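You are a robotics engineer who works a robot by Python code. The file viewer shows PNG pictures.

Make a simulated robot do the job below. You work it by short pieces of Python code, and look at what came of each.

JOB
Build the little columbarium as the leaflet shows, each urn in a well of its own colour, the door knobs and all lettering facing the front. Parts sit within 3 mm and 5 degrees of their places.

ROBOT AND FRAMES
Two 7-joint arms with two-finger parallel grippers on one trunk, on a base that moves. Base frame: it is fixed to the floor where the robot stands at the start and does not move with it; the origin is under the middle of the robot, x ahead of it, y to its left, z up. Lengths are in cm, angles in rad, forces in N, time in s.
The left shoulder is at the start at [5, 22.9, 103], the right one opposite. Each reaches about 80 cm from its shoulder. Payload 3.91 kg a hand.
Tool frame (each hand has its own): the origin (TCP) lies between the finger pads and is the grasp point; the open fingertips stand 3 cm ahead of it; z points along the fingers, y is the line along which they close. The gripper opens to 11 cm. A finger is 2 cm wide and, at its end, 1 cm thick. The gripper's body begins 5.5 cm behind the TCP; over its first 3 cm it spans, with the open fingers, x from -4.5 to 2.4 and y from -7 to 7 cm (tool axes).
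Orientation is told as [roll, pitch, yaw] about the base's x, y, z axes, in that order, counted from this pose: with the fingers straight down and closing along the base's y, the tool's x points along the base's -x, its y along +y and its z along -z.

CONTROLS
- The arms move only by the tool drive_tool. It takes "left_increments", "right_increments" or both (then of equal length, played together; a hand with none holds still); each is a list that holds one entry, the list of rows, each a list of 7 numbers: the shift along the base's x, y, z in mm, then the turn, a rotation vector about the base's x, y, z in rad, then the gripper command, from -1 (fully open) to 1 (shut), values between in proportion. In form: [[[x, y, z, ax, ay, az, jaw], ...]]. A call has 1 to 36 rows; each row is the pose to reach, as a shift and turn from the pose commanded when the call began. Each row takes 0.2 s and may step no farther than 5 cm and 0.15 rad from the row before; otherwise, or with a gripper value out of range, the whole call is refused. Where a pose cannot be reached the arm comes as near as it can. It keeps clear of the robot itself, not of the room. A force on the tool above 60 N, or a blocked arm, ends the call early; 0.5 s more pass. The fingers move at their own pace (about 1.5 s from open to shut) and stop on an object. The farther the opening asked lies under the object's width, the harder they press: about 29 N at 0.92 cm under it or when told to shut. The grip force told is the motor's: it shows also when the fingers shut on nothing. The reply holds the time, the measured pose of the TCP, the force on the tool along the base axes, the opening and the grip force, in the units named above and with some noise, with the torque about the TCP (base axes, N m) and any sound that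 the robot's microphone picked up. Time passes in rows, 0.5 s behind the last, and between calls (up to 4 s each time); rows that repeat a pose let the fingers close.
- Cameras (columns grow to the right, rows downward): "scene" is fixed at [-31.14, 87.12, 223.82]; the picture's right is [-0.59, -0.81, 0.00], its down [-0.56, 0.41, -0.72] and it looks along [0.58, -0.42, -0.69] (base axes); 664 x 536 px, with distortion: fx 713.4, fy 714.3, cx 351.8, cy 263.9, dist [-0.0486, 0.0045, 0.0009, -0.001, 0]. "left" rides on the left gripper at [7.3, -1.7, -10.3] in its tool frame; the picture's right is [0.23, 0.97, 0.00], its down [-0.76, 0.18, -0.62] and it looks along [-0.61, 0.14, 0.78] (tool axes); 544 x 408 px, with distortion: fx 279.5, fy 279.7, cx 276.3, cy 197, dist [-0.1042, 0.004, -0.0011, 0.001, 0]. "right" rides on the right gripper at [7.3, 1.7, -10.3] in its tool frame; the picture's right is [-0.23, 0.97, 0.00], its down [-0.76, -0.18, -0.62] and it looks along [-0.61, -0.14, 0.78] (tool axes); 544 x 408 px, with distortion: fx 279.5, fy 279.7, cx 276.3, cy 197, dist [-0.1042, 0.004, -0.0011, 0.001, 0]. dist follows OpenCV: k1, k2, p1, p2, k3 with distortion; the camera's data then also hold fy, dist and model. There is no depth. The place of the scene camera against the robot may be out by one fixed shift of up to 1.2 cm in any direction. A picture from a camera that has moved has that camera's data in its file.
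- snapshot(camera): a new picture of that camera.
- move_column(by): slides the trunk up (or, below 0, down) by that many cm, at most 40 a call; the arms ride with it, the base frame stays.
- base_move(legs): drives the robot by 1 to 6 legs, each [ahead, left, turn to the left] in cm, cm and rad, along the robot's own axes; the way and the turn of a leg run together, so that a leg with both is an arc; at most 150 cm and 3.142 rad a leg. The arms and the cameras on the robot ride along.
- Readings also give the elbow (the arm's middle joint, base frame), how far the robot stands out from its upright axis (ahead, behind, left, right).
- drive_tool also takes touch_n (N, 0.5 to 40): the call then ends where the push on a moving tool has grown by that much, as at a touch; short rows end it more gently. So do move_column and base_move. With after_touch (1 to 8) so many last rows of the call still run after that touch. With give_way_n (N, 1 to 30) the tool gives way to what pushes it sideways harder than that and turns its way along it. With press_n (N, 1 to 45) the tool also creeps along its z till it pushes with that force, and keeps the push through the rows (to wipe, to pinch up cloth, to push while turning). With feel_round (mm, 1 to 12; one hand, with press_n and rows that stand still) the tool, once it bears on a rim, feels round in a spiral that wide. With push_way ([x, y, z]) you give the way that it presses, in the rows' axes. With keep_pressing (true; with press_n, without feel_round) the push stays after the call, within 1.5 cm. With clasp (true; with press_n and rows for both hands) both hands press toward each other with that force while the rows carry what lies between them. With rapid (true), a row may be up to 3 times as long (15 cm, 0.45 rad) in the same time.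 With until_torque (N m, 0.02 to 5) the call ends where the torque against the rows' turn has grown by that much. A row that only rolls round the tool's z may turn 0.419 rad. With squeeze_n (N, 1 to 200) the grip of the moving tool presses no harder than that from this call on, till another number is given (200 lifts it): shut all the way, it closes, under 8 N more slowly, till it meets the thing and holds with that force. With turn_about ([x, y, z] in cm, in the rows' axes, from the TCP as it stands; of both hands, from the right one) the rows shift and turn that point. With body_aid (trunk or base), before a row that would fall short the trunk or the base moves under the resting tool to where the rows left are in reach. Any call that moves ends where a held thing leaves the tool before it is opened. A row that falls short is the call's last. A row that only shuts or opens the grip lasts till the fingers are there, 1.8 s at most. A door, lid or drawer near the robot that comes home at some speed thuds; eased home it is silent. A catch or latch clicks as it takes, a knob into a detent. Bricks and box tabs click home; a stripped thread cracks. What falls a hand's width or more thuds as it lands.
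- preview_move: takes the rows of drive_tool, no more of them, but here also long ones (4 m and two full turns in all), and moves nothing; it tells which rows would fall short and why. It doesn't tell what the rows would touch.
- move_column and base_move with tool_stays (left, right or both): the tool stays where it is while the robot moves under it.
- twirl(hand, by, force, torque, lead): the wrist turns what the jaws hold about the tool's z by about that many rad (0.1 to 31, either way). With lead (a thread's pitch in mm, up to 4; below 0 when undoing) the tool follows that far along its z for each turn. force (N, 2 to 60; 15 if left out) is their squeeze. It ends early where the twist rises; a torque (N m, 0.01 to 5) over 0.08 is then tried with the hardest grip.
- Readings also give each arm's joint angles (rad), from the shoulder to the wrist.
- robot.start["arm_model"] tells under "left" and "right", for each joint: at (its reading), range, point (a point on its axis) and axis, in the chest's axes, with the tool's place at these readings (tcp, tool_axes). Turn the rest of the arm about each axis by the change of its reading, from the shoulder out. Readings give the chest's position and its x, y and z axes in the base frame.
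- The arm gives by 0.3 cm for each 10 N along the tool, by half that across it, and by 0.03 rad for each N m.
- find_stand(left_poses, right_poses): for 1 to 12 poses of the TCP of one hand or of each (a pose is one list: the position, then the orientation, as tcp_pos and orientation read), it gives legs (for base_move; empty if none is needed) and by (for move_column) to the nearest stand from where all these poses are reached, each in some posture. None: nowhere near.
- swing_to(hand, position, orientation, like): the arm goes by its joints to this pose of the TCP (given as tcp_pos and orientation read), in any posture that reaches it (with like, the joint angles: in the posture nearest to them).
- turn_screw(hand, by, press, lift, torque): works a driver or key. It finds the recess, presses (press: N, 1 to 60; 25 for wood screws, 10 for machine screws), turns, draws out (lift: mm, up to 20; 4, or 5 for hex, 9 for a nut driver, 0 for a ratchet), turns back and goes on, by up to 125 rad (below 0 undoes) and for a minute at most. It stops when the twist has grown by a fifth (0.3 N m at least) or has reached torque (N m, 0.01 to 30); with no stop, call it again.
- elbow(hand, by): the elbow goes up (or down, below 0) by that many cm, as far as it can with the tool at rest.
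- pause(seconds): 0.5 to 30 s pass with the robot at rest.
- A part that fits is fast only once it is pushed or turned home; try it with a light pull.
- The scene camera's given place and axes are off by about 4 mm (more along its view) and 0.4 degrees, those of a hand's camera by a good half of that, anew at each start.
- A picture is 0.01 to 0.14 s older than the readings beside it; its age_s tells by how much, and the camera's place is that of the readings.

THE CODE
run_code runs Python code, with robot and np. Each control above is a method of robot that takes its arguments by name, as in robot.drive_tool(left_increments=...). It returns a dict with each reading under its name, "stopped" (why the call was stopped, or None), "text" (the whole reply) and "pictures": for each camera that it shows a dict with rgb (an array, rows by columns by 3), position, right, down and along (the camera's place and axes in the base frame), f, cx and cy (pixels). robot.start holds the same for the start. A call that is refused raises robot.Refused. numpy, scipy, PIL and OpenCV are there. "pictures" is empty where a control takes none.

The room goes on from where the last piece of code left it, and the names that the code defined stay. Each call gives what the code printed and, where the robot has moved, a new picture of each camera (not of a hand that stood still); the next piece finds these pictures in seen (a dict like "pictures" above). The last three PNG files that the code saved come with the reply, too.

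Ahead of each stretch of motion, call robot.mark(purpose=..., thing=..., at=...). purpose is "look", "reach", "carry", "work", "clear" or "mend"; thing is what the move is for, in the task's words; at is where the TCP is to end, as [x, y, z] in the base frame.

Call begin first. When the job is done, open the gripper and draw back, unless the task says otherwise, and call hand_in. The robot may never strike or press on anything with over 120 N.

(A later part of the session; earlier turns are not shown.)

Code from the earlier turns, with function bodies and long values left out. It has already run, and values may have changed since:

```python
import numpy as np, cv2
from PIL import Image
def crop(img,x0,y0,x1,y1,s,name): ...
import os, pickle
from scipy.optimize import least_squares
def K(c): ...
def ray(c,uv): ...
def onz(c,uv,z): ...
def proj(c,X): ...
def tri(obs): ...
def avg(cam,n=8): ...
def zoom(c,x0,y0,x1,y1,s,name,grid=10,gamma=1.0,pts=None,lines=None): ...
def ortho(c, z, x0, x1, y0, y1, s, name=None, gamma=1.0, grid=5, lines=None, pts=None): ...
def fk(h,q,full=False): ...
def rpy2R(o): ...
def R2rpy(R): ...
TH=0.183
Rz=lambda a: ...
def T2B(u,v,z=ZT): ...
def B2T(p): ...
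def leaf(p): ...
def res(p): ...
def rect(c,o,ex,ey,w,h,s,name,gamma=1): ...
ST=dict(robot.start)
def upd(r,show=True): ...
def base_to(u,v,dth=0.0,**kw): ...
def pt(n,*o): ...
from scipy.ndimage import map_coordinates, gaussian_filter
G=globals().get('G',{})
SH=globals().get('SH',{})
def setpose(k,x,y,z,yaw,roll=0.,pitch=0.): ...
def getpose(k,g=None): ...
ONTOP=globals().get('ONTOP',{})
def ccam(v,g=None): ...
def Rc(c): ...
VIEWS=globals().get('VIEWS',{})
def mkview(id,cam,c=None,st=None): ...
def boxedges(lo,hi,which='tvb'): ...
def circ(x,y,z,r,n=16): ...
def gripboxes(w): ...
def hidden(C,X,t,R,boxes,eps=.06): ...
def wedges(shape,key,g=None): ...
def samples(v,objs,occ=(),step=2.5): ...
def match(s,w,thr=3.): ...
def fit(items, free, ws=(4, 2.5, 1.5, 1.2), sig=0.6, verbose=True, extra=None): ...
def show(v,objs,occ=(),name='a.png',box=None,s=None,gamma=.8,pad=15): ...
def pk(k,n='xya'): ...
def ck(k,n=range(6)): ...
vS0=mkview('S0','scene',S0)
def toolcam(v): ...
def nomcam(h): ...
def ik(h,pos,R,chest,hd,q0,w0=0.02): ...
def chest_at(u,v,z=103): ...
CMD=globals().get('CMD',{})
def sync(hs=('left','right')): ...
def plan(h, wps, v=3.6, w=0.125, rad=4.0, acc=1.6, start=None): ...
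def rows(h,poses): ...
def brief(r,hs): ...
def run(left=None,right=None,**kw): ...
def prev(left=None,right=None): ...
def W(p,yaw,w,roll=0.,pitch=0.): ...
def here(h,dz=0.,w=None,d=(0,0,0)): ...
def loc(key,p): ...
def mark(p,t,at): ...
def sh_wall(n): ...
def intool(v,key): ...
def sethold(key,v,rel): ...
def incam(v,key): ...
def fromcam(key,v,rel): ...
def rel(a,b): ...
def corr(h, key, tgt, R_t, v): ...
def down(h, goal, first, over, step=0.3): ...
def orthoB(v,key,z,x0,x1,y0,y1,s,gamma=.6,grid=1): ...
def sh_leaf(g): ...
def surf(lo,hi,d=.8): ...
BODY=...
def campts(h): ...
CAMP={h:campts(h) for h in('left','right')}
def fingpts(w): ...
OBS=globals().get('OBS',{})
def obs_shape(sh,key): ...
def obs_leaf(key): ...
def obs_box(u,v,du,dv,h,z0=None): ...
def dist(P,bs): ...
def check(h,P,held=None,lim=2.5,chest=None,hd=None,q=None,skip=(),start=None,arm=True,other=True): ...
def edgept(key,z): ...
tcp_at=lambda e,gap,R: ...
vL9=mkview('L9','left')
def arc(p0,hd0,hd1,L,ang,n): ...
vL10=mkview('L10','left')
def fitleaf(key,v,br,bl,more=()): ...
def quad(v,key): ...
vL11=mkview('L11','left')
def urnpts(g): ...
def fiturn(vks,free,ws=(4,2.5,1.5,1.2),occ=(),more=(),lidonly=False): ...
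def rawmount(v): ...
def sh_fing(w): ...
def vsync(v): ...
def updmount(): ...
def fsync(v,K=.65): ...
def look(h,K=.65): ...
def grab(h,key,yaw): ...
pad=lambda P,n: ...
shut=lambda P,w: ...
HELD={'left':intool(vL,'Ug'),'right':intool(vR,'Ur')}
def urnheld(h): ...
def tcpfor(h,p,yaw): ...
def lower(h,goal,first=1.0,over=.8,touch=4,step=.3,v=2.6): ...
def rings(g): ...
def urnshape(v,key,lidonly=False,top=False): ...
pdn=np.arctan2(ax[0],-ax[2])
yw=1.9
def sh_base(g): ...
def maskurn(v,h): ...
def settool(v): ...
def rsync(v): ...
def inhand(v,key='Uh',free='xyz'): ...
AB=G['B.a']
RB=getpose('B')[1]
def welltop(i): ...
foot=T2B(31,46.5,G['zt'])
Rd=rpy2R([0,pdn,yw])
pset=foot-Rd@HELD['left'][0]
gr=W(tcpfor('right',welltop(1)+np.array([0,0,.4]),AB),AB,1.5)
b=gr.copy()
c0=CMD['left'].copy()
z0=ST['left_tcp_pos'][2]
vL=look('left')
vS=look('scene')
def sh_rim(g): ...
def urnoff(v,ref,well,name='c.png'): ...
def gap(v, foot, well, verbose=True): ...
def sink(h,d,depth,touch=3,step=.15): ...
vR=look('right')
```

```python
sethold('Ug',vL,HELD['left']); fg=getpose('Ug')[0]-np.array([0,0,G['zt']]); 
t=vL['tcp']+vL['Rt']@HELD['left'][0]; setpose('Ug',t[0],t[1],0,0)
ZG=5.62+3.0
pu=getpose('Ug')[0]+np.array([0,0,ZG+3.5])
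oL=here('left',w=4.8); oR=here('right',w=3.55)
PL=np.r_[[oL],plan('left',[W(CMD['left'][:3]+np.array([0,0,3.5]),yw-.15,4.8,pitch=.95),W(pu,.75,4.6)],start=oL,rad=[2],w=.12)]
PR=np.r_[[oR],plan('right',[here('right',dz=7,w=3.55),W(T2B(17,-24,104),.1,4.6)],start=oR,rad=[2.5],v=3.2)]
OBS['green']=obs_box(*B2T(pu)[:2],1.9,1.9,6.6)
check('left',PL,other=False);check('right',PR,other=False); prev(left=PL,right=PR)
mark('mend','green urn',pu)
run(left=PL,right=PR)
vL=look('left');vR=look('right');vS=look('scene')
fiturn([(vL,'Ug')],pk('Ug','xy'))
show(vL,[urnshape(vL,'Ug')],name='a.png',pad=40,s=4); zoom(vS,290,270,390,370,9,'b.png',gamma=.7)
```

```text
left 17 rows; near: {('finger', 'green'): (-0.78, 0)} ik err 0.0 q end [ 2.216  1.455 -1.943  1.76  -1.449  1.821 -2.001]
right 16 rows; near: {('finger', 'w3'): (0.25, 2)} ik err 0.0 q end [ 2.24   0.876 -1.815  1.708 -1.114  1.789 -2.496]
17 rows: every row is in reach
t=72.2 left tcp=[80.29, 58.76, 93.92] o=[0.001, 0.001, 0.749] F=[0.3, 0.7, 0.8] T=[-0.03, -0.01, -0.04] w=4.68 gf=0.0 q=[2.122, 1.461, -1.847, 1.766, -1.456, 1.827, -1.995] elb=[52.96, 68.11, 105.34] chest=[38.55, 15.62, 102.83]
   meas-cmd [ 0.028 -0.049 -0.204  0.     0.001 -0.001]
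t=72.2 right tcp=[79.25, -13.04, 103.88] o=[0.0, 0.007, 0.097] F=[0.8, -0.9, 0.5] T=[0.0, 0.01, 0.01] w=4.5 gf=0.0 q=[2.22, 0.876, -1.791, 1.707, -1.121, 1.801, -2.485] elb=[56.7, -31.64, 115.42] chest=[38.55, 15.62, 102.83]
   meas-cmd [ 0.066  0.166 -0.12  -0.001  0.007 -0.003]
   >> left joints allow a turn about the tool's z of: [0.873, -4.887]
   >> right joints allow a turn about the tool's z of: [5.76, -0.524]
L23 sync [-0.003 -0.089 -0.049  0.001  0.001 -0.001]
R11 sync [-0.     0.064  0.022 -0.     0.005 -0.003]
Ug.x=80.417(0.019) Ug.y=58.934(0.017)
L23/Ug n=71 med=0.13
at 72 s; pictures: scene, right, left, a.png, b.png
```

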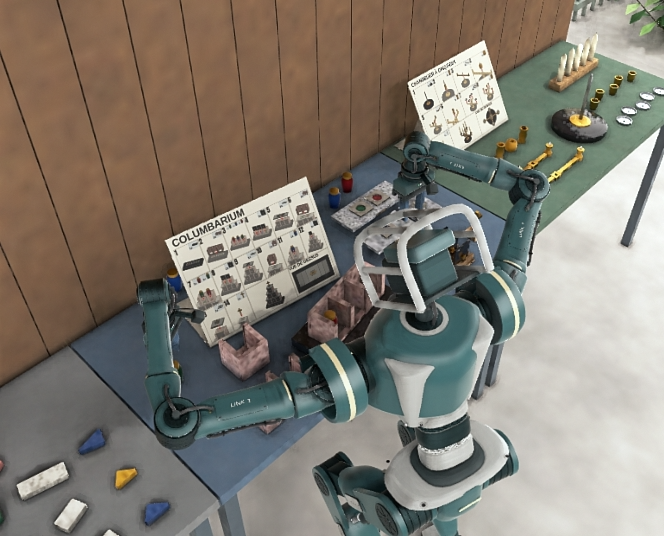

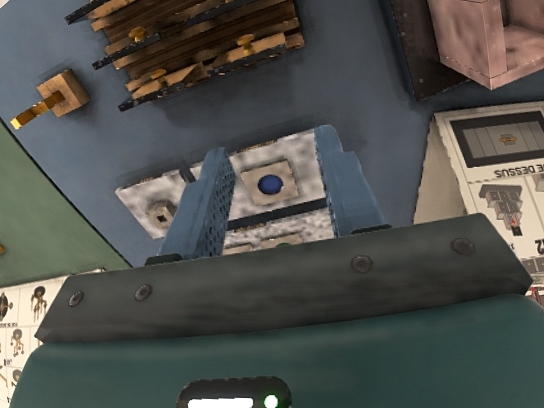

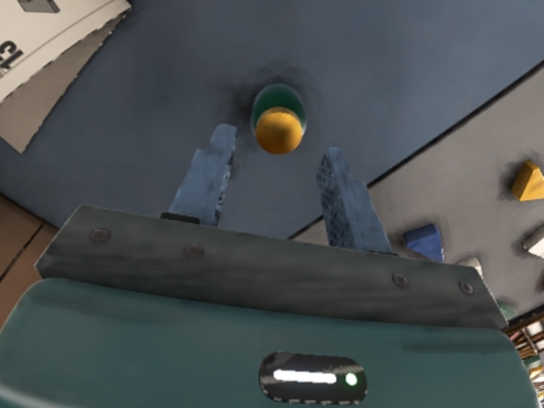

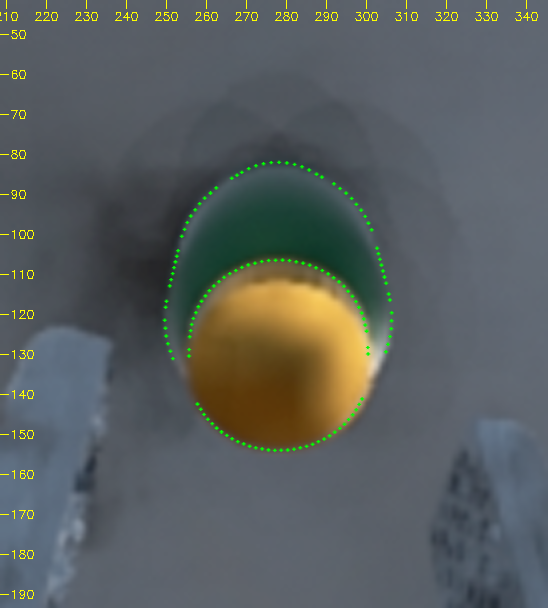

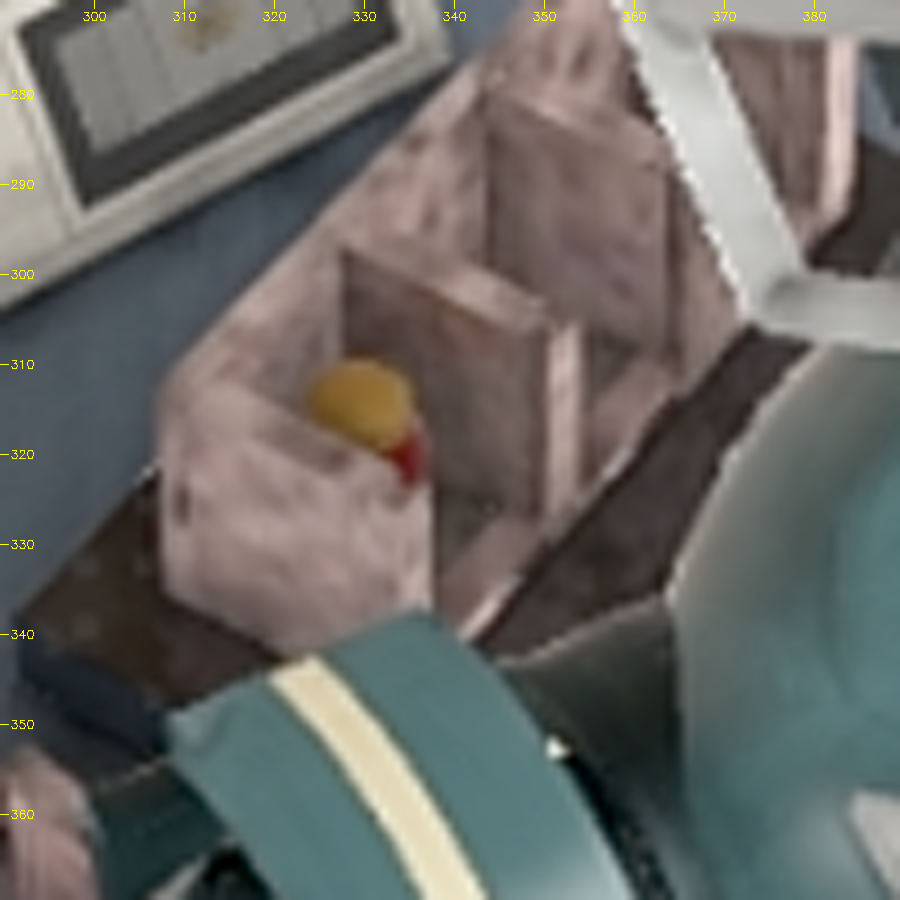

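```python
def takeurn(h,key,yaw,name,purpose='reach'):
    P=grab(h,key,yaw); mark(purpose,name,P[-1]); run(**{h:shut(P,1.5)},squeeze_n=24)
    v=look(h); assert 2.6<ST[h+'_grip_width']<2.95
    HELD[h]=(np.array([0,0,ZG]),np.diag([-1.,1,-1])); a=inhand(v); sethold('Uh',v,a); G['Uh.z']=G['zt']
    for w in(2,1.3): fit([(v,[urnshape(v,'Uh')])],pk('Uh','xy'),ws=(w,),verbose=False)
    b=intool(v,'Uh'); print('in hand',a[0],b[0]); HELD[h]=((a[0]+b[0])/2,a[1]); return v
def intoniche(h,via,well,name,purpose='carry',rad=6):
    hov=tcpfor(h,well+np.array([0,0,.4]),AB); top=hov+np.array([0,0,9.4])
    P1=plan(h,via+[W(top,AB,1.5)],rad=rad); P2=plan(h,[W(hov,AB,1.5)],start=P1[-1],v=2.6,acc=1.4); P=np.r_[P1,P2]
    return P
OBS.pop('green')
vL=takeurn('left','Ug',.75,'green urn','mend')
P=intoniche('left',[here('left',dz=11),W(T2B(19,30,104.5),.5,1.5)],welltop(-1),'green urn',rad=[5,8])
check('left',P,held=urnheld('left')); prev(left=P)
```

```text
t=74.3 left tcp=[80.35, 58.95, 90.45] o=[0.002, -0.004, 0.75] F=[0.3, -0.4, -0.5] T=[-0.03, -0.01, 0.02] w=2.82 gf=22.6 q=[2.053, 1.485, -1.873, 1.791, -1.496, 1.737, -2.002] elb=[52.19, 68.08, 104.3] chest=[38.55, 15.62, 102.83]
   meas-cmd [-0.067  0.016 -0.174  0.004 -0.002  0.   ]
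   >> left joints allow a turn about the tool's z of: [0.873, -4.887]
L24 sync [-0.038 -0.07  -0.004  0.002 -0.005  0.   ]
in hand [ 0.046 -0.006  8.614] [ 0.04  -0.005  8.625]
left 26 rows; near: {('held', 'table'): (0.29, 0), ('held', 'w3'): (0.91, 25), ('finger', 'w3'): (1.26, 25), ('held', 'base'): (0.51, 25)} ik err 0.0 q end [ 2.101  0.073 -1.788  1.645 -1.047  1.382 -1.236]
26 rows: every row is in reach
at 74 s; pictures: scene, left
```

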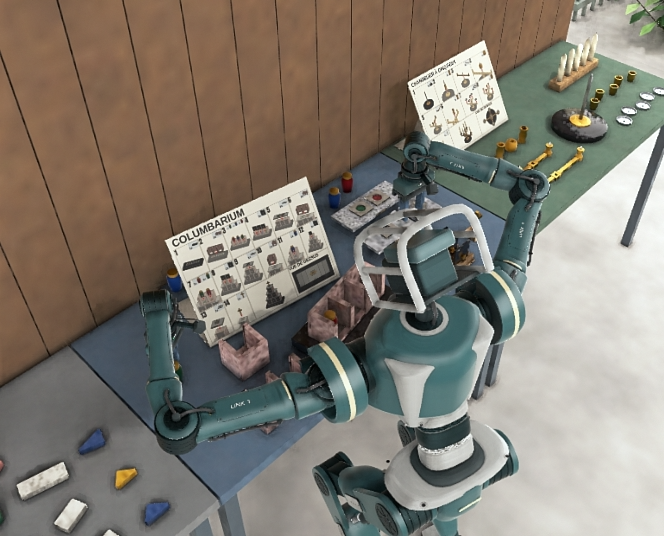

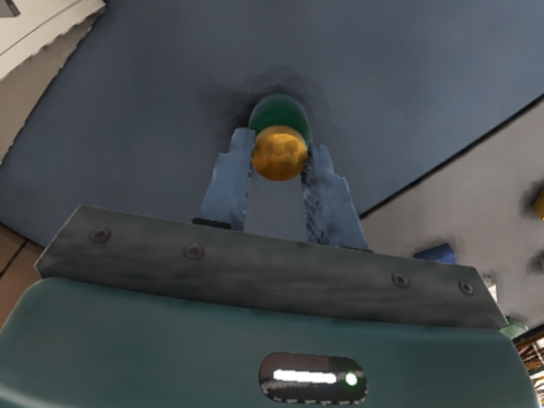

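```python
mark('carry','green urn',P[-1])
run(left=P)
vL=look('left'); d=urnoff(vL,[('w3','T1')],welltop(-1)); e=gap(vL,getpose('Uh')[0],welltop(-1))
```

```text
t=79.8 left tcp=[75.01, 6.5, 94.43] o=[-0.005, 0.008, 0.365] F=[0.1, -0.3, -0.8] T=[-0.01, 0.03, 0.02] w=2.76 gf=22.3 q=[2.093, 0.082, -1.787, 1.648, -1.052, 1.379, -1.236] elb=[72.52, 36.2, 118.16] chest=[38.56, 15.62, 102.88]
   meas-cmd [ 0.169  0.05  -0.093 -0.008  0.006  0.006]
   >> left joints allow a turn about the tool's z of: [1.745, -3.84]
L25 sync [ 0.062 -0.004 -0.015 -0.005  0.007  0.006]
in hand now [ 0.092 -0.024  8.489] was [ 0.043 -0.006  8.619]
foot - well [ 0.051 -0.08   0.403]
17 rays; rim [0.038 0.01 ] foot [-0.037 -0.053] foot-rim [-0.075 -0.063]
at 80 s; pictures: scene, left, c.png
```

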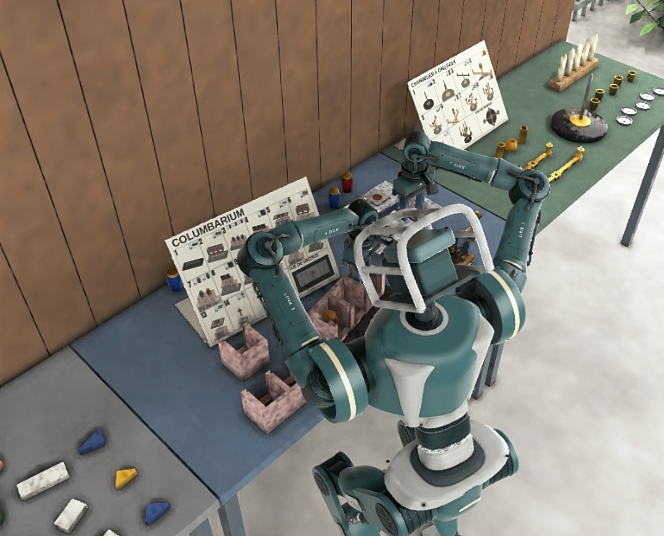

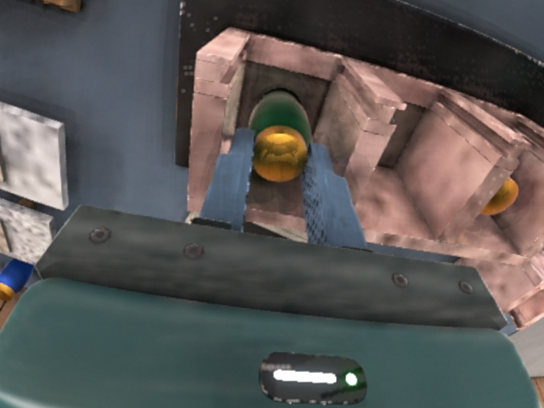

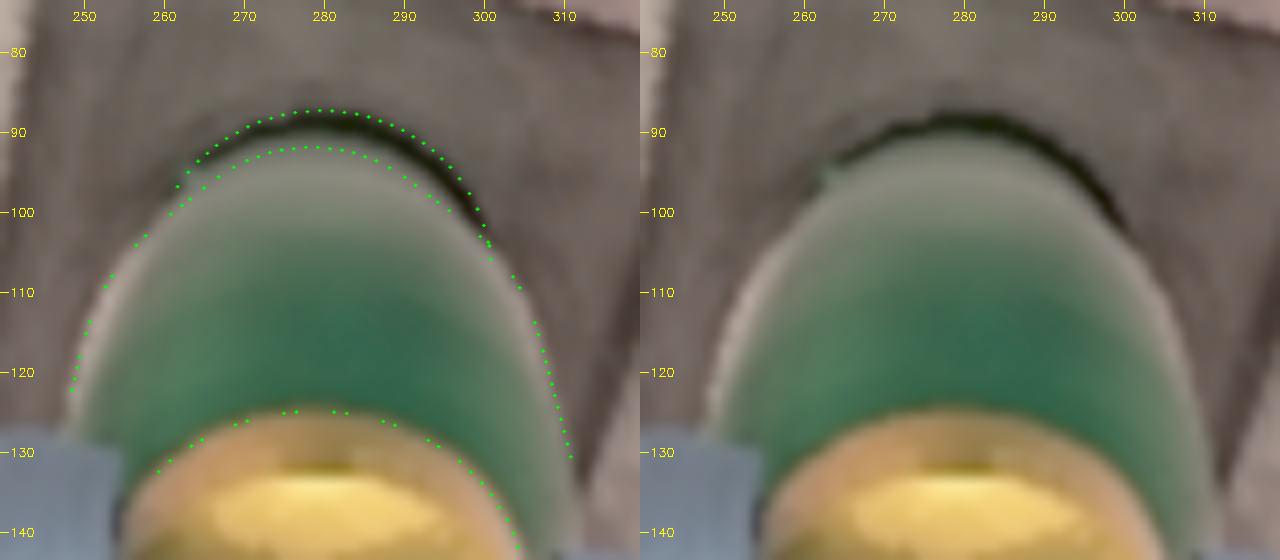

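```python
sink('left',(d[:2]+e)/2,1.4)
vL=look('left'); d=urnoff(vL,[('w3','T1')],welltop(-1))
```

```text
t=82.3 left tcp=[74.95, 6.65, 93.43] o=[-0.006, 0.006, 0.364] F=[0.5, 0.0, -0.4] T=[0.05, -0.02, -0.06] w=2.76 gf=22.8 q=[2.079, 0.082, -1.796, 1.662, -1.068, 1.363, -1.225] elb=[72.64, 36.22, 117.13] chest=[38.55, 15.62, 102.87]
   meas-cmd [ 0.01   0.122  0.304 -0.    -0.001  0.001]
STOPPED: stopped in row 10 (left hand): the force on the tool changed by as much as was asked; the commanded pose now lies on the row's line, as far along as the tool got
   >> left joints allow a turn about the tool's z of: [1.92, -4.014]
   >> stopped in row 10 (left hand): the force on the tool changed by as much as was asked; the commanded pose now lies on the row's line, as far along as the tool got
went down 1.0
L26 sync [-0.074 -0.032  0.068  0.    -0.002  0.001]
in hand now [ 0.074 -0.019  8.518] was [ 0.043 -0.006  8.619]
foot - well [-0.026 -0.013 -0.512]
at 82 s; pictures: scene, left, c.png
```

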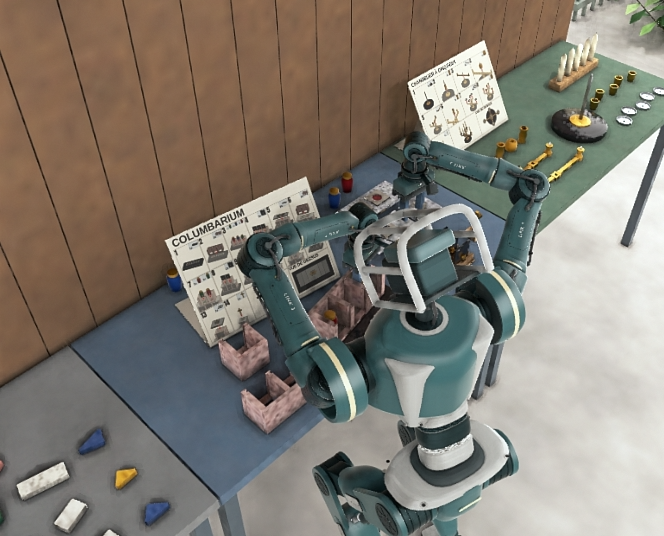

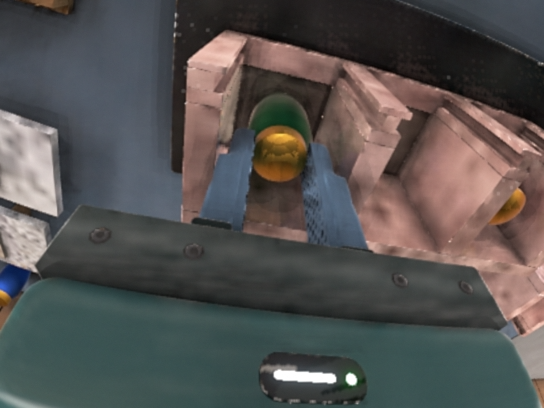

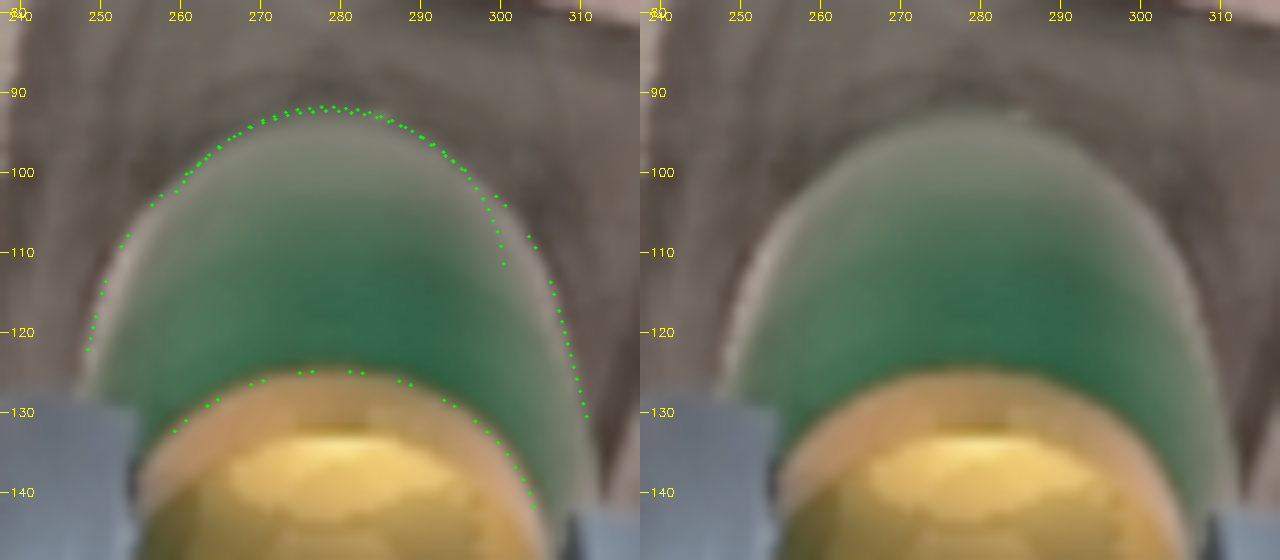

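```python
ONTOP['Ub']=ONTOP['B']; X=T2B(57.5,28); setpose('Ub',X[0],X[1],0,0)
fiturn([(VIEWS[k],'Ub') for k in('L12','L13','L21','S7')],pk('Ub','xy'),ws=(6,4,2,1.5)); ub=getpose('Ub')[0]; print(B2T(ub))
OBS['blueL']=obs_box(*B2T(ub)[:2],1.4,1.4,6.6)
OBS['strut']=[(getpose('LF3')[0],getpose('LF3')[1],np.array([8,-16,0]),np.array([17,16,20]))]
ch=np.array(ST['chest position']);hd=ST['robot x, y, heading'][2]
for yw in(1.9,2.05,2.2,2.35):
  for pt_ in(.75,.95):
    R=rpy2R([0,pt_,yw]); p=ub+np.array([0,0,3.6])-R[:,2]*1.9
    q,e,J=ik('left',p,R,ch,hd,np.array([2,1.3,-1.9,.8,-.8,1.4,-1.3]))
    X=np.r_[BODY,CAMP['left'],fingpts(5.4)]@R.T+p; A=np.linspace(J[3],J[5],12)
    print(yw,pt_,'ik',round(e,2),q.round(2),{k:round(dist(X,OBS[k]).min(),1) for k in('wall','leaf','table','strut')},'forearm',round(dist(A,OBS['leaf']).min()-4.6,1))
zoom(VIEWS['L21'],0,0,300,130,4.5,'a.png',gamma=.7); zoom(VIEWS['L13'],0,0,300,250,4,'b.png',gamma=.7)
```

```text
Ub.x=109.606(0.046) Ub.y=44.844(0.037)
L12/Ub n=39 med=0.29 | L13/Ub n=15 med=0.32 | L21/Ub n=35 med=0.55 | S7/Ub n=41 med=0.29
[57.479 27.544 82.004]
1.9 0.75 ik 1.32 [ 1.55  0.48 -1.71  0.13 -0.67  1.45 -1.55] {'wall': np.float64(-1.6), 'leaf': np.float64(2.4), 'table': np.float64(2.0), 'strut': np.float64(2.7)} forearm 2.3
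1.9 0.95 ik 1.49 [ 1.49  0.52 -1.65  0.13 -0.51  1.45 -1.63] {'wall': np.float64(-1.4), 'leaf': np.float64(2.5), 'table': np.float64(2.1), 'strut': np.float64(3.7)} forearm 4.0
2.05 0.75 ik 0.0 [ 1.57  0.57 -1.78  0.33 -0.64  1.31 -1.38] {'wall': np.float64(-0.9), 'leaf': np.float64(2.6), 'table': np.float64(2.0), 'strut': np.float64(1.6)} forearm 3.3
2.05 0.95 ik 0.0 [ 1.5   0.64 -1.68  0.38 -0.5   1.26 -1.48] {'wall': np.float64(-0.5), 'leaf': np.float64(2.7), 'table': np.float64(2.1), 'strut': np.float64(2.8)} forearm 5.4
2.2 0.75 ik 0.0 [ 1.64  0.73 -1.86  0.69 -0.68  1.05 -1.14] {'wall': np.float64(-0.1), 'leaf': np.float64(2.8), 'table': np.float64(2.0), 'strut': np.float64(0.4)} forearm 3.8
2.2 0.95 ik 0.0 [ 1.55  0.81 -1.75  0.76 -0.52  0.96 -1.29] {'wall': np.float64(0.5), 'leaf': np.float64(3.0), 'table': np.float64(2.1), 'strut': np.float64(1.5)} forearm 6.0
2.35 0.75 ik 0.0 [ 1.7   0.8  -1.94  0.89 -0.75  0.87 -0.91] {'wall': np.float64(0.9), 'leaf': np.float64(3.1), 'table': np.float64(2.0), 'strut': np.float64(-0.2)} forearm 2.8
2.35 0.95 ik 0.0 [ 1.6   0.9  -1.83  0.98 -0.59  0.73 -1.09] {'wall': np.float64(1.2), 'leaf': np.float64(3.2), 'table': np.float64(2.1), 'strut': np.float64(0.2)} forearm 4.9
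at 82 s; pictures: a.png, b.png
```

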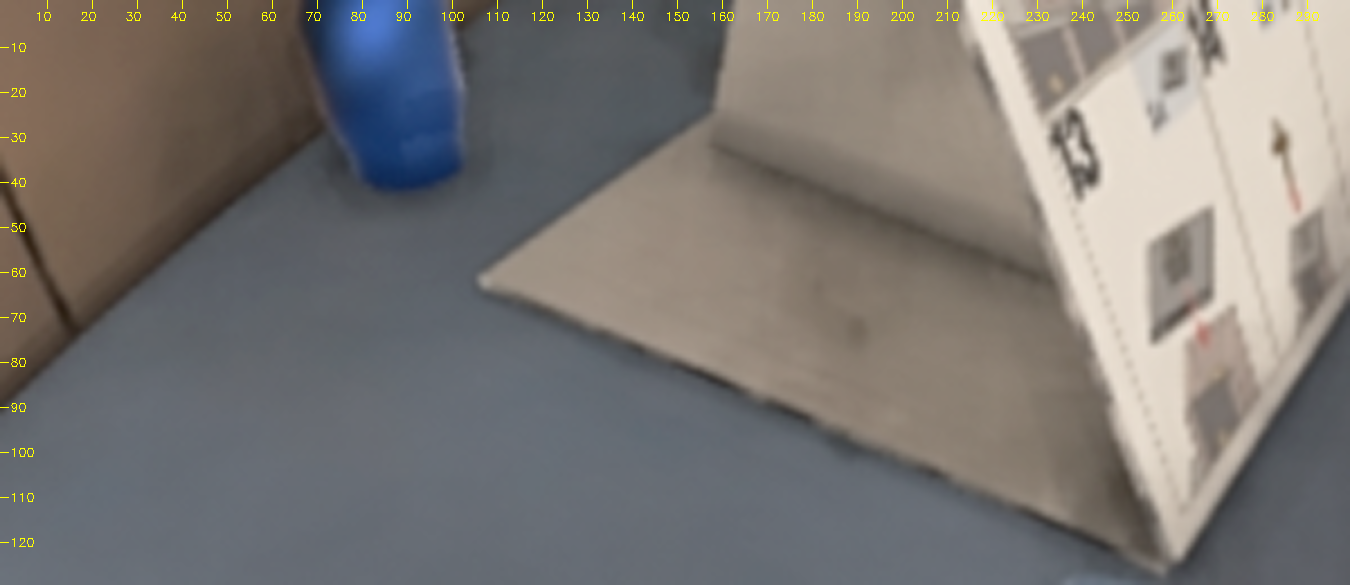

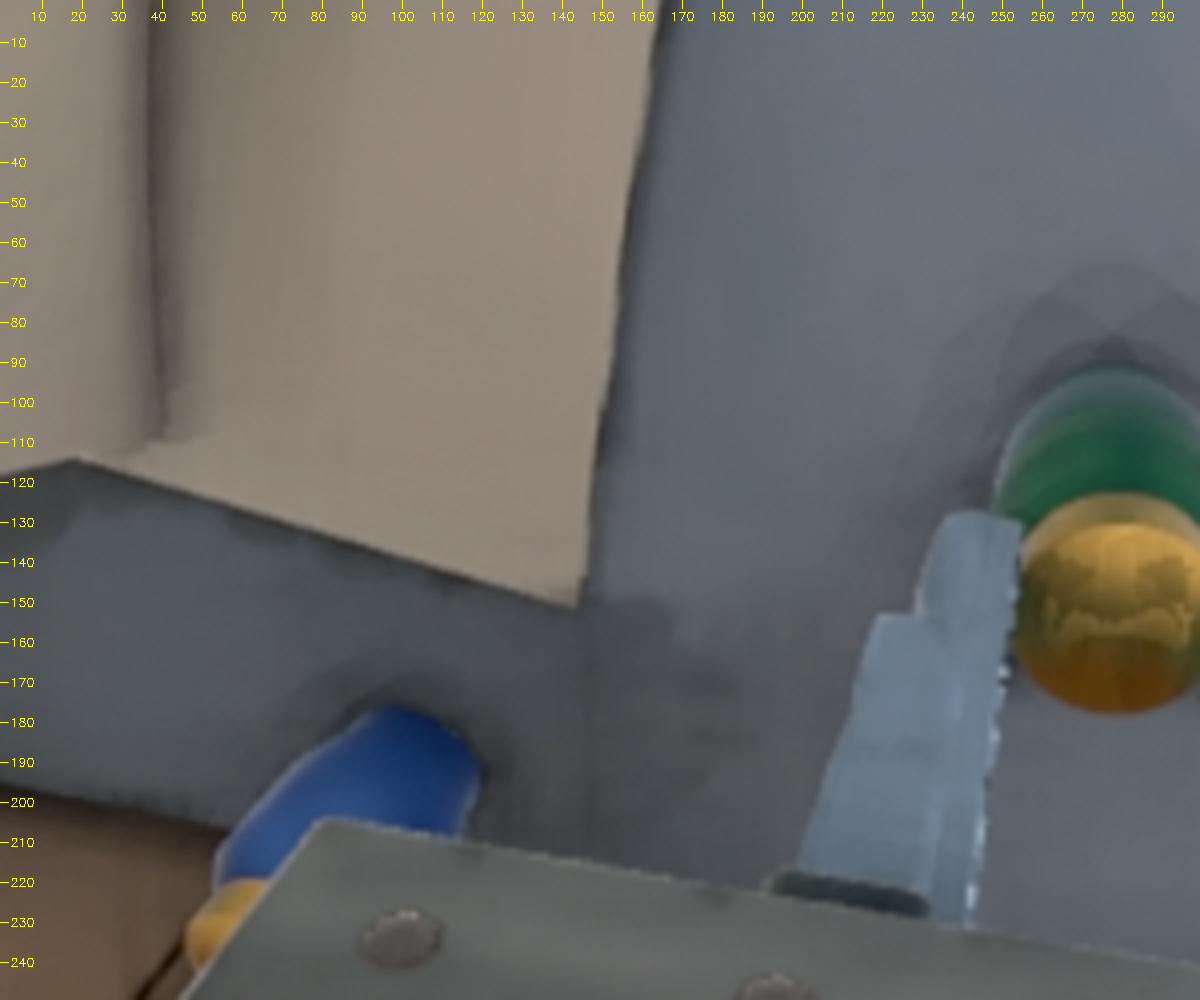

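```python
def hray(v,uv):
    c=ccam(v); d=ray(c,uv)[0]; return B2T(c['position'])[:2],(d@Rz(TH))[:2]
def inter(*rs):
    A=np.array([[-d[1],d[0]]/np.linalg.norm(d) for p,d in rs]); b=np.array([a@p for a,(p,d) in zip(A,rs)]); return np.linalg.lstsq(A,b,rcond=None)[0]
def darkcol(v,row,c0,c1):
    pr=v['rgb'][row-2:row+3,c0:c1].astype(float).mean((0,2)); w=np.clip(np.median(pr)-pr-4,0,None); return (c0+(w*np.arange(len(w))).sum()/w.sum(),row)
a=darkcol(vS0,280,127,142); b=darkcol(vL9,170,398,416); print(a,b,inter(hray(vS0,a),hray(vL9,b)))
b=darkcol(vL10,190,392,410); print(b,inter(hray(vS0,a),hray(vL10,b)))
b=darkcol(vL11,205,376,394); print(b,inter(hray(vS0,a),hray(vL11,b)))
a=darkcol(vS0,300,84,98); b=darkcol(vL11,215,463,481); print(a,b,inter(hray(vS0,a),hray(vL11,b)))
t,R=getpose('LF3')
for k,uv in(('L13',(39.5,108)),('L13',(37,10)),('L13',(143.5,151)),('L21',(158,31)),('L21',(235,62))): print((onz(ccam(VIEWS[k]),uv,G['zt']+.4)-t)@R)
```

```text
(np.float64(135.30050933786077), 280) (np.float64(408.1346787479407), 170) [43.127 44.597]
(np.float64(401.0688405797101), 190) [45.862 43.426]
(np.float64(383.59294117647056), 205) [46.071 43.337]
(np.float64(87.30670103092784), 300) (np.float64(471.53007518796994), 215) [49.828 54.446]
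[18.103 12.739  0.4  ]
[11.081 12.893  0.4  ]
[19.123 21.004  0.4  ]
[18.09  12.739  0.4  ]
[ 6.956 12.873  0.4  ]
at 82 s; pictures: none, as the robot has not moved
```

```python
a=darkcol(vS0,300,84,98)
for v,r_,c0,c1 in((vL9,170,398,416),(vL10,190,392,410),(vL11,205,376,394)): print(inter(hray(vS0,a),hray(v,darkcol(v,r_,c0,c1))))
print(inter(hray(vS0,darkcol(vS0,280,127,142)),hray(vL9,darkcol(vL9,125,264,280))))
OBS['strut']=[(t,R,np.array([x0,-12.9,0]),np.array([18.3,12.9,z1])) for x0,z1 in((3,5),(6,10),(9,15),(12,20),(14,25))]
for yw in(2.3,2.45,2.6):
  for pt_ in(.85,1.05):
    Rr=rpy2R([0,pt_,yw]); p=ub+np.array([0,0,3.6])-Rr[:,2]*1.9
    q,e,J=ik('left',p,Rr,ch,hd,np.array([2,1.3,-1.9,.8,-.8,1.4,-1.3]))
    X=np.r_[BODY,CAMP['left'],fingpts(5.4)]@Rr.T+p; A=np.linspace(J[3],J[5],12)
    print(yw,pt_,'ik',round(e,2),q.round(2),{k:float(round(dist(X,OBS[k]).min(),1)) for k in('wall','leaf','table','strut')},'forearm',round(dist(A,OBS['leaf']).min()-4.6,1))
```

```text
[61.6   50.622]
[61.605 50.62 ]
[61.586 50.626]
[62.31  36.386]
2.3 0.85 ik 0.0 [ 1.64  0.83 -1.86  0.88 -0.65  0.86 -1.07] {'wall': 0.9, 'leaf': 3.1, 'table': 2.1, 'strut': 3.2} forearm 4.4
2.3 1.05 ik 0.0 [ 1.51  0.91 -1.73  0.93 -0.47  0.76 -1.28] {'wall': 1.1, 'leaf': 2.8, 'table': 2.1, 'strut': 3.9} forearm 6.3
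2.45 0.85 ik 0.0 [ 1.71  0.88 -1.97  1.05 -0.75  0.67 -0.83] {'wall': 1.3, 'leaf': 3.1, 'table': 2.1, 'strut': 2.0} forearm 2.8
2.45 1.05 ik 0.0 [ 1.58  0.97 -1.83  1.11 -0.55  0.53 -1.08] {'wall': 1.3, 'leaf': 2.8, 'table': 2.1, 'strut': 2.9} forearm 4.4
2.6 0.85 ik 0.0 [ 1.81  0.89 -2.13  1.18 -0.88  0.5  -0.53] {'wall': 1.5, 'leaf': 2.3, 'table': 2.1, 'strut': 0.9} forearm 0.7
2.6 1.05 ik 0.0 [ 1.71  0.98 -2.04  1.26 -0.66  0.3  -0.82] {'wall': 1.5, 'leaf': 2.0, 'table': 2.1, 'strut': 1.6} forearm 2.0
at 82 s; pictures: none, as the robot has not moved
```

```python
OBS['wall']=obs_box(66.6,0,5,200,150,60); OBS['w3']=obs_shape('w3','T1'); OBS['base']=obs_shape('base','B')
yw=2.45; pt_=1.0; Rr=rpy2R([0,pt_,yw]); gp=ub+np.array([0,0,3.6])-Rr[:,2]*1.9; pre=gp-Rr[:,2]*5.5
o=here('left',w=3.55)
P=np.r_[[o],plan('left',[here('left',dz=8,w=3.55),W(T2B(19,28,104),1.0,4.5),W(T2B(36,49,101),1.9,4.9,pitch=.6),W(T2B(48,42,94.5),yw-.1,4.9,pitch=pt_),W(pre,yw,4.9,pitch=pt_)],start=o,rad=[3,8,6,3],v=3.6,w=.125)]
check('left',np.r_[P,[W(gp,yw,4.9,pitch=pt_)]],lim=3); prev(left=P); print(B2T(pre))
```

```text
left 31 rows; near: {('finger', 'w3'): (0.1, 0), ('body', 'leaf'): (0.38, 29), ('finger', 'blueL'): (0.48, 30), ('finger', 'wall'): (0.56, 30), ('body', 'wall'): (1.76, 30), ('finger', 'table'): (2.09, 30), ('body', 'strut'): (2.69, 30), ('camera', 'wall'): (2.68, 30)} ik err 0.0 q end [ 1.676  0.938 -1.979  1.102 -0.498  0.538 -1.066]
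30 rows: every row is in reach
[53.485 32.322 89.602]
at 82 s; pictures: scene
```

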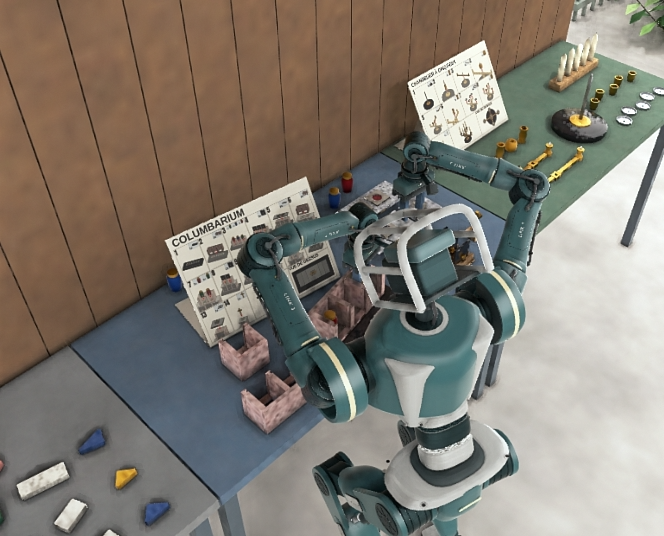

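```python
yw=2.38; Rr=rpy2R([0,pt_,yw]); gp=ub+np.array([0,0,3.6])-Rr[:,2]*1.9; hb=np.array([np.cos(yw),np.sin(yw),0]); pre=gp+hb*3.6+np.array([0,0,.8])
P=np.r_[[o],plan('left',[here('left',dz=8,w=3.55),W(T2B(19,28,104),1.0,4.5),W(T2B(36,50,101),1.9,4.9,pitch=.6),W(pre+Rz(TH)@np.array([-1.5,11,3]),yw-.05,4.9,pitch=pt_),W(pre,yw,4.9,pitch=pt_)],start=o,rad=[3,8,6,4],v=3.6,w=.125)]
check('left',np.r_[P,[W(gp,yw,4.9,pitch=pt_)]],lim=3); prev(left=P); print(B2T(pre))
```

```text
left 32 rows; near: {('finger', 'w3'): (0.1, 0), ('finger', 'wall'): (0.49, 31), ('finger', 'leaf'): (2.5, 30), ('finger', 'blueL'): (0.5, 31), ('body', 'leaf'): (2.07, 30), ('finger', 'table'): (2.09, 31), ('body', 'wall'): (1.18, 31), ('camera', 'wall'): (2.34, 31)} ik err 0.0 q end [ 1.657  0.913 -1.966  1.024 -0.416  0.637 -1.185]
31 rows: every row is in reach
[54.432 31.757 87.431]
at 82 s; pictures: scene
```

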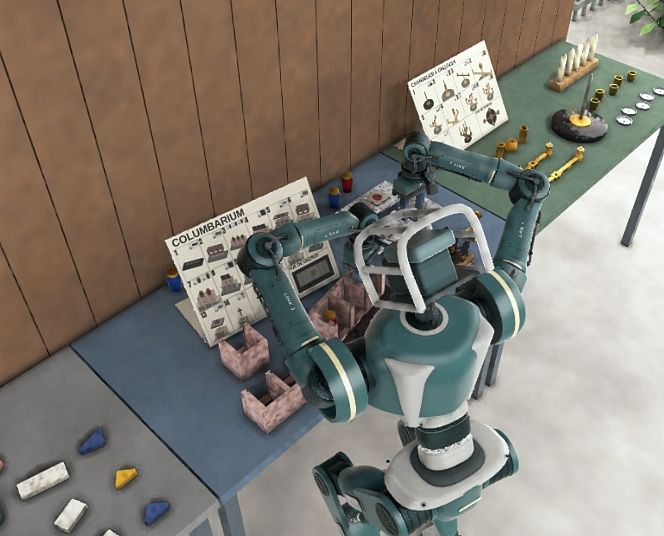

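```python
o=here('left',w=3.3)
P=np.r_[[o],plan('left',[here('left',dz=8,w=3.4),W(T2B(19,28,104),1.0,4.5),W(T2B(36,50,101),1.9,4.9,pitch=.6),W(pre+Rz(TH)@np.array([-1.5,11,3]),yw-.05,4.9,pitch=pt_),W(pre,yw,4.9,pitch=pt_)],start=o,rad=[3,8,6,4],v=3.6,w=.125)]
mark('reach','blue urn',pre)
run(left=P)
vL=look('left'); vS=look('scene')
fiturn([(vL,'Ub')]+[(VIEWS[k],'Ub') for k in('L12','L21')],pk('Ub','xy')+ck(vL['id']),ws=(4,2,1.5)); print(rsync(vL),B2T(getpose('Ub')[0]))
show(vL,[urnshape(vL,'Ub')],name='a.png',box=(0,0,544,280),s=2.4,gamma=.7); zoom(vS,290,250,400,350,8,'b.png',gamma=.7)
```

```text
t=89.4 left tcp=[105.88, 48.45, 87.25] o=[0.002, 1.001, 2.373] F=[0.3, 0.0, -0.4] T=[0.01, 0.01, 0.03] w=4.91 gf=0.1 q=[1.691, 1.023, -1.972, 1.124, -0.449, 0.654, -1.187] elb=[65.14, 62.03, 103.94] chest=[38.49, 15.65, 102.94]
   meas-cmd [ 0.036  0.018 -0.181 -0.001  0.    -0.009]
   >> left joints allow a turn about the tool's z of: [1.92, -4.538]
L27 sync [-0.007  0.082  0.01   0.002 -0.001 -0.006]
Ub.x=109.580(0.050) Ub.y=44.904(0.045)
L27/Ub n=105 med=0.16 | L12/Ub n=39 med=0.43 | L21/Ub n=35 med=0.56
[-0.037 -0.12   0.002  0.001 -0.001  0.001] [57.463 27.607 82.004]
at 89 s; pictures: scene, left, a.png, b.png
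```

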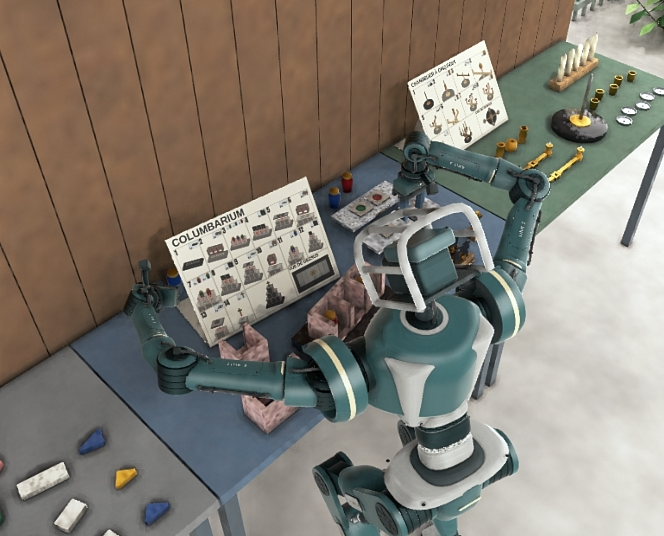

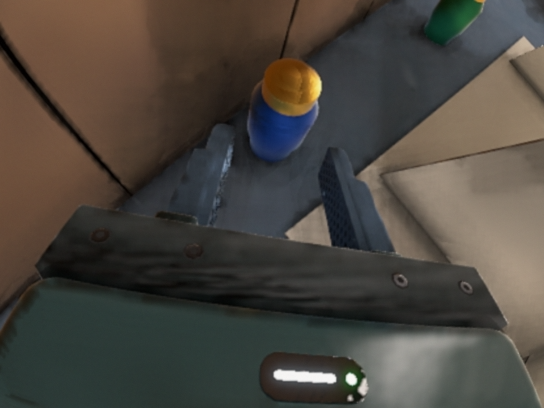

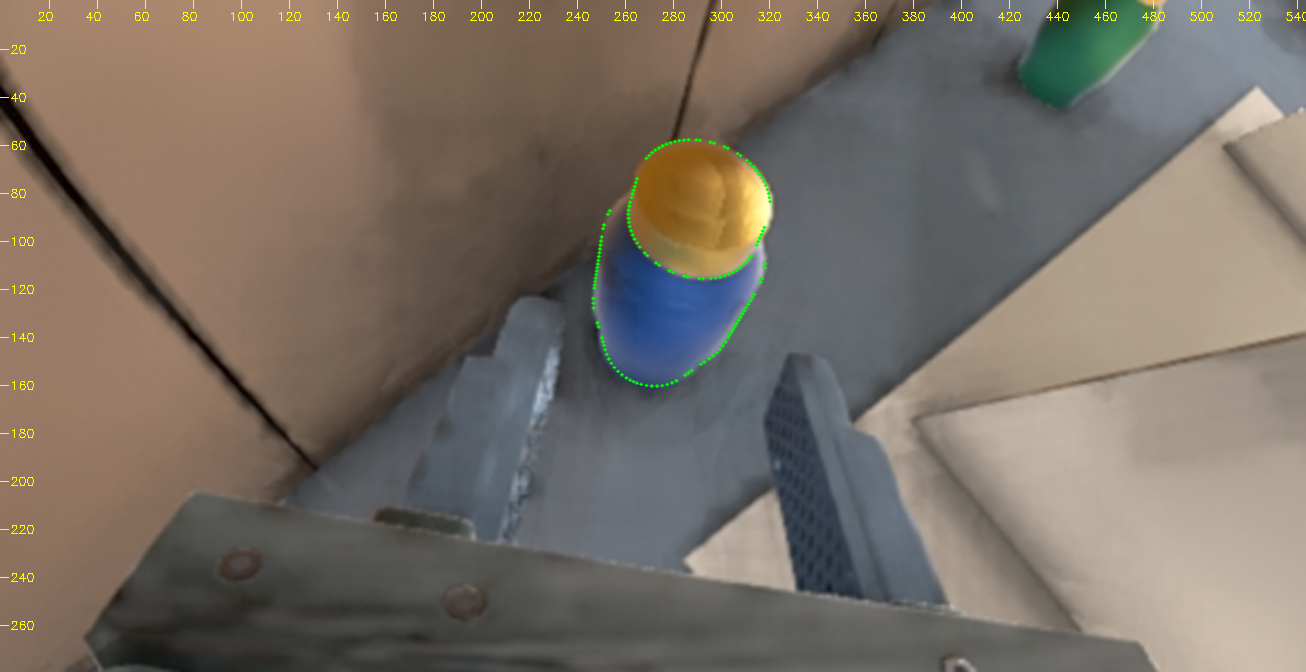

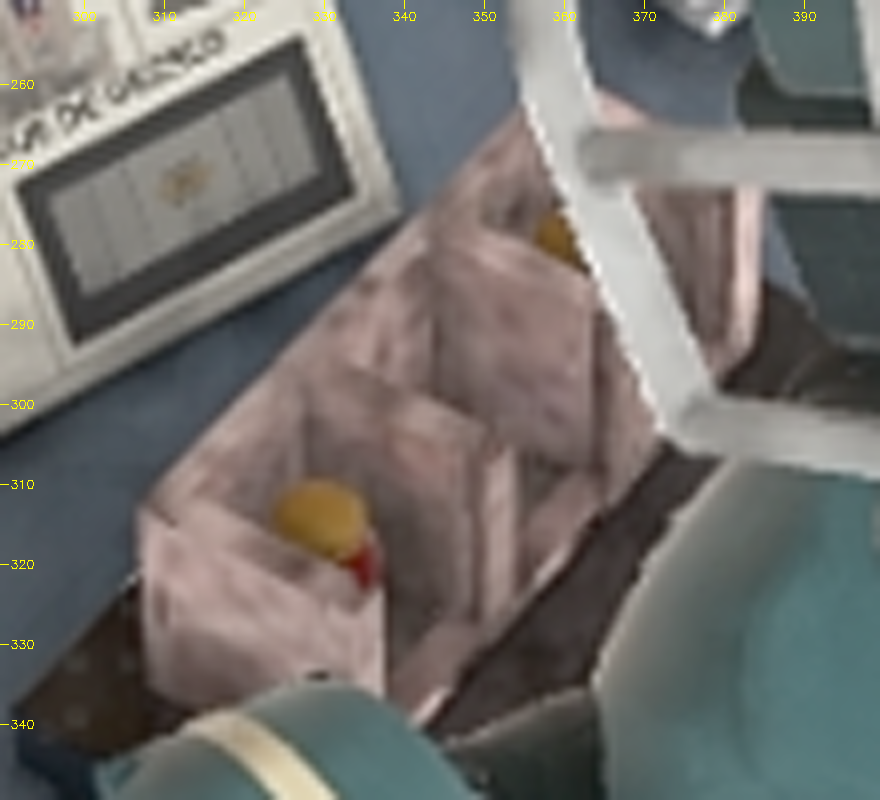

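```python
ONTOP['Ug2']=ONTOP['B']; X=onz(ccam(vL),(437,35),G['zt']); setpose('Ug2',X[0],X[1],0,0)
fiturn([(vL,'Ug2')],pk('Ug2','xy'),ws=(6,4,2,1.5)); print('green 2',B2T(getpose('Ug2')[0]))
OBS['green2']=obs_box(*B2T(getpose('Ug2')[0])[:2],1.9,1.9,6.6)
ub=getpose('Ub')[0]; gp=ub+np.array([0,0,3.6])-Rr[:,2]*1.9
P=plan('left',[W(gp,yw,4.8,pitch=pt_)],v=1.3)
mark('reach','blue urn',gp)
run(left=shut(P,2.5),squeeze_n=24)
vL=look('left'); settool(vL); HELD['left']=intool(vL,'Ub'); a=inhand(vL); print(HELD['left'][0],a[0]); HELD['left']=a
OBS.pop('blueL')
foot=T2B(36,47,G['zt']); y2=1.9; pset=foot-rpy2R([0,pt_,y2])@HELD['left'][0]
P=plan('left',[W(gp+hb*3+np.array([0,0,2.2]),yw,2.5,pitch=pt_),W(pre+Rz(TH)@np.array([-1.5,11,2]),yw-.08,2.5,pitch=pt_),W(pset+np.array([0,0,3.]),y2,2.5,pitch=pt_),W(pset+np.array([0,0,.6]),y2,2.5,pitch=pt_)],rad=[2,5,2],v=3.)
check('left',P,held=urnheld('left'),lim=3); prev(left=P)
```

```text
Ug2.x=111.265(0.043) Ug2.y=22.043(0.169)
L27/Ug2 n=28 med=0.18
green 2 [54.96   4.822 82.004]
t=91.6 left tcp=[108.4, 46.1, 86.47] o=[0.001, 1.0, 2.383] F=[-0.1, 0.3, -0.4] T=[0.03, -0.01, -0.05] w=3.7 gf=22.1 q=[1.642, 0.915, -1.946, 1.018, -0.429, 0.642, -1.183] elb=[67.49, 59.8, 103.76] chest=[38.49, 15.65, 102.94]
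   meas-cmd [-0.023  0.093 -0.161 -0.     0.     0.002]
   >> left joints allow a turn about the tool's z of: [2.094, -4.538]
L28 sync [-0.041  0.123  0.057  0.001 -0.001  0.003]
[-3.004  0.056  3.981] [-3.035 -0.022  3.933]
left 13 rows; near: {('finger', 'table'): (2.34, 0), ('finger', 'wall'): (1.65, 0), ('body', 'wall'): (1.37, 0), ('camera', 'wall'): (2.52, 0), ('held', 'table'): (0.12, 0), ('held', 'wall'): (2.34, 0), ('body', 'leaf'): (1.89, 1), ('held', 'leaf'): (2.2, 2)} ik err 0.0 q end [ 1.739  1.545 -1.927  1.257 -0.489  1.376 -1.657]
13 rows: every row is in reach
at 92 s; pictures: scene, left
```

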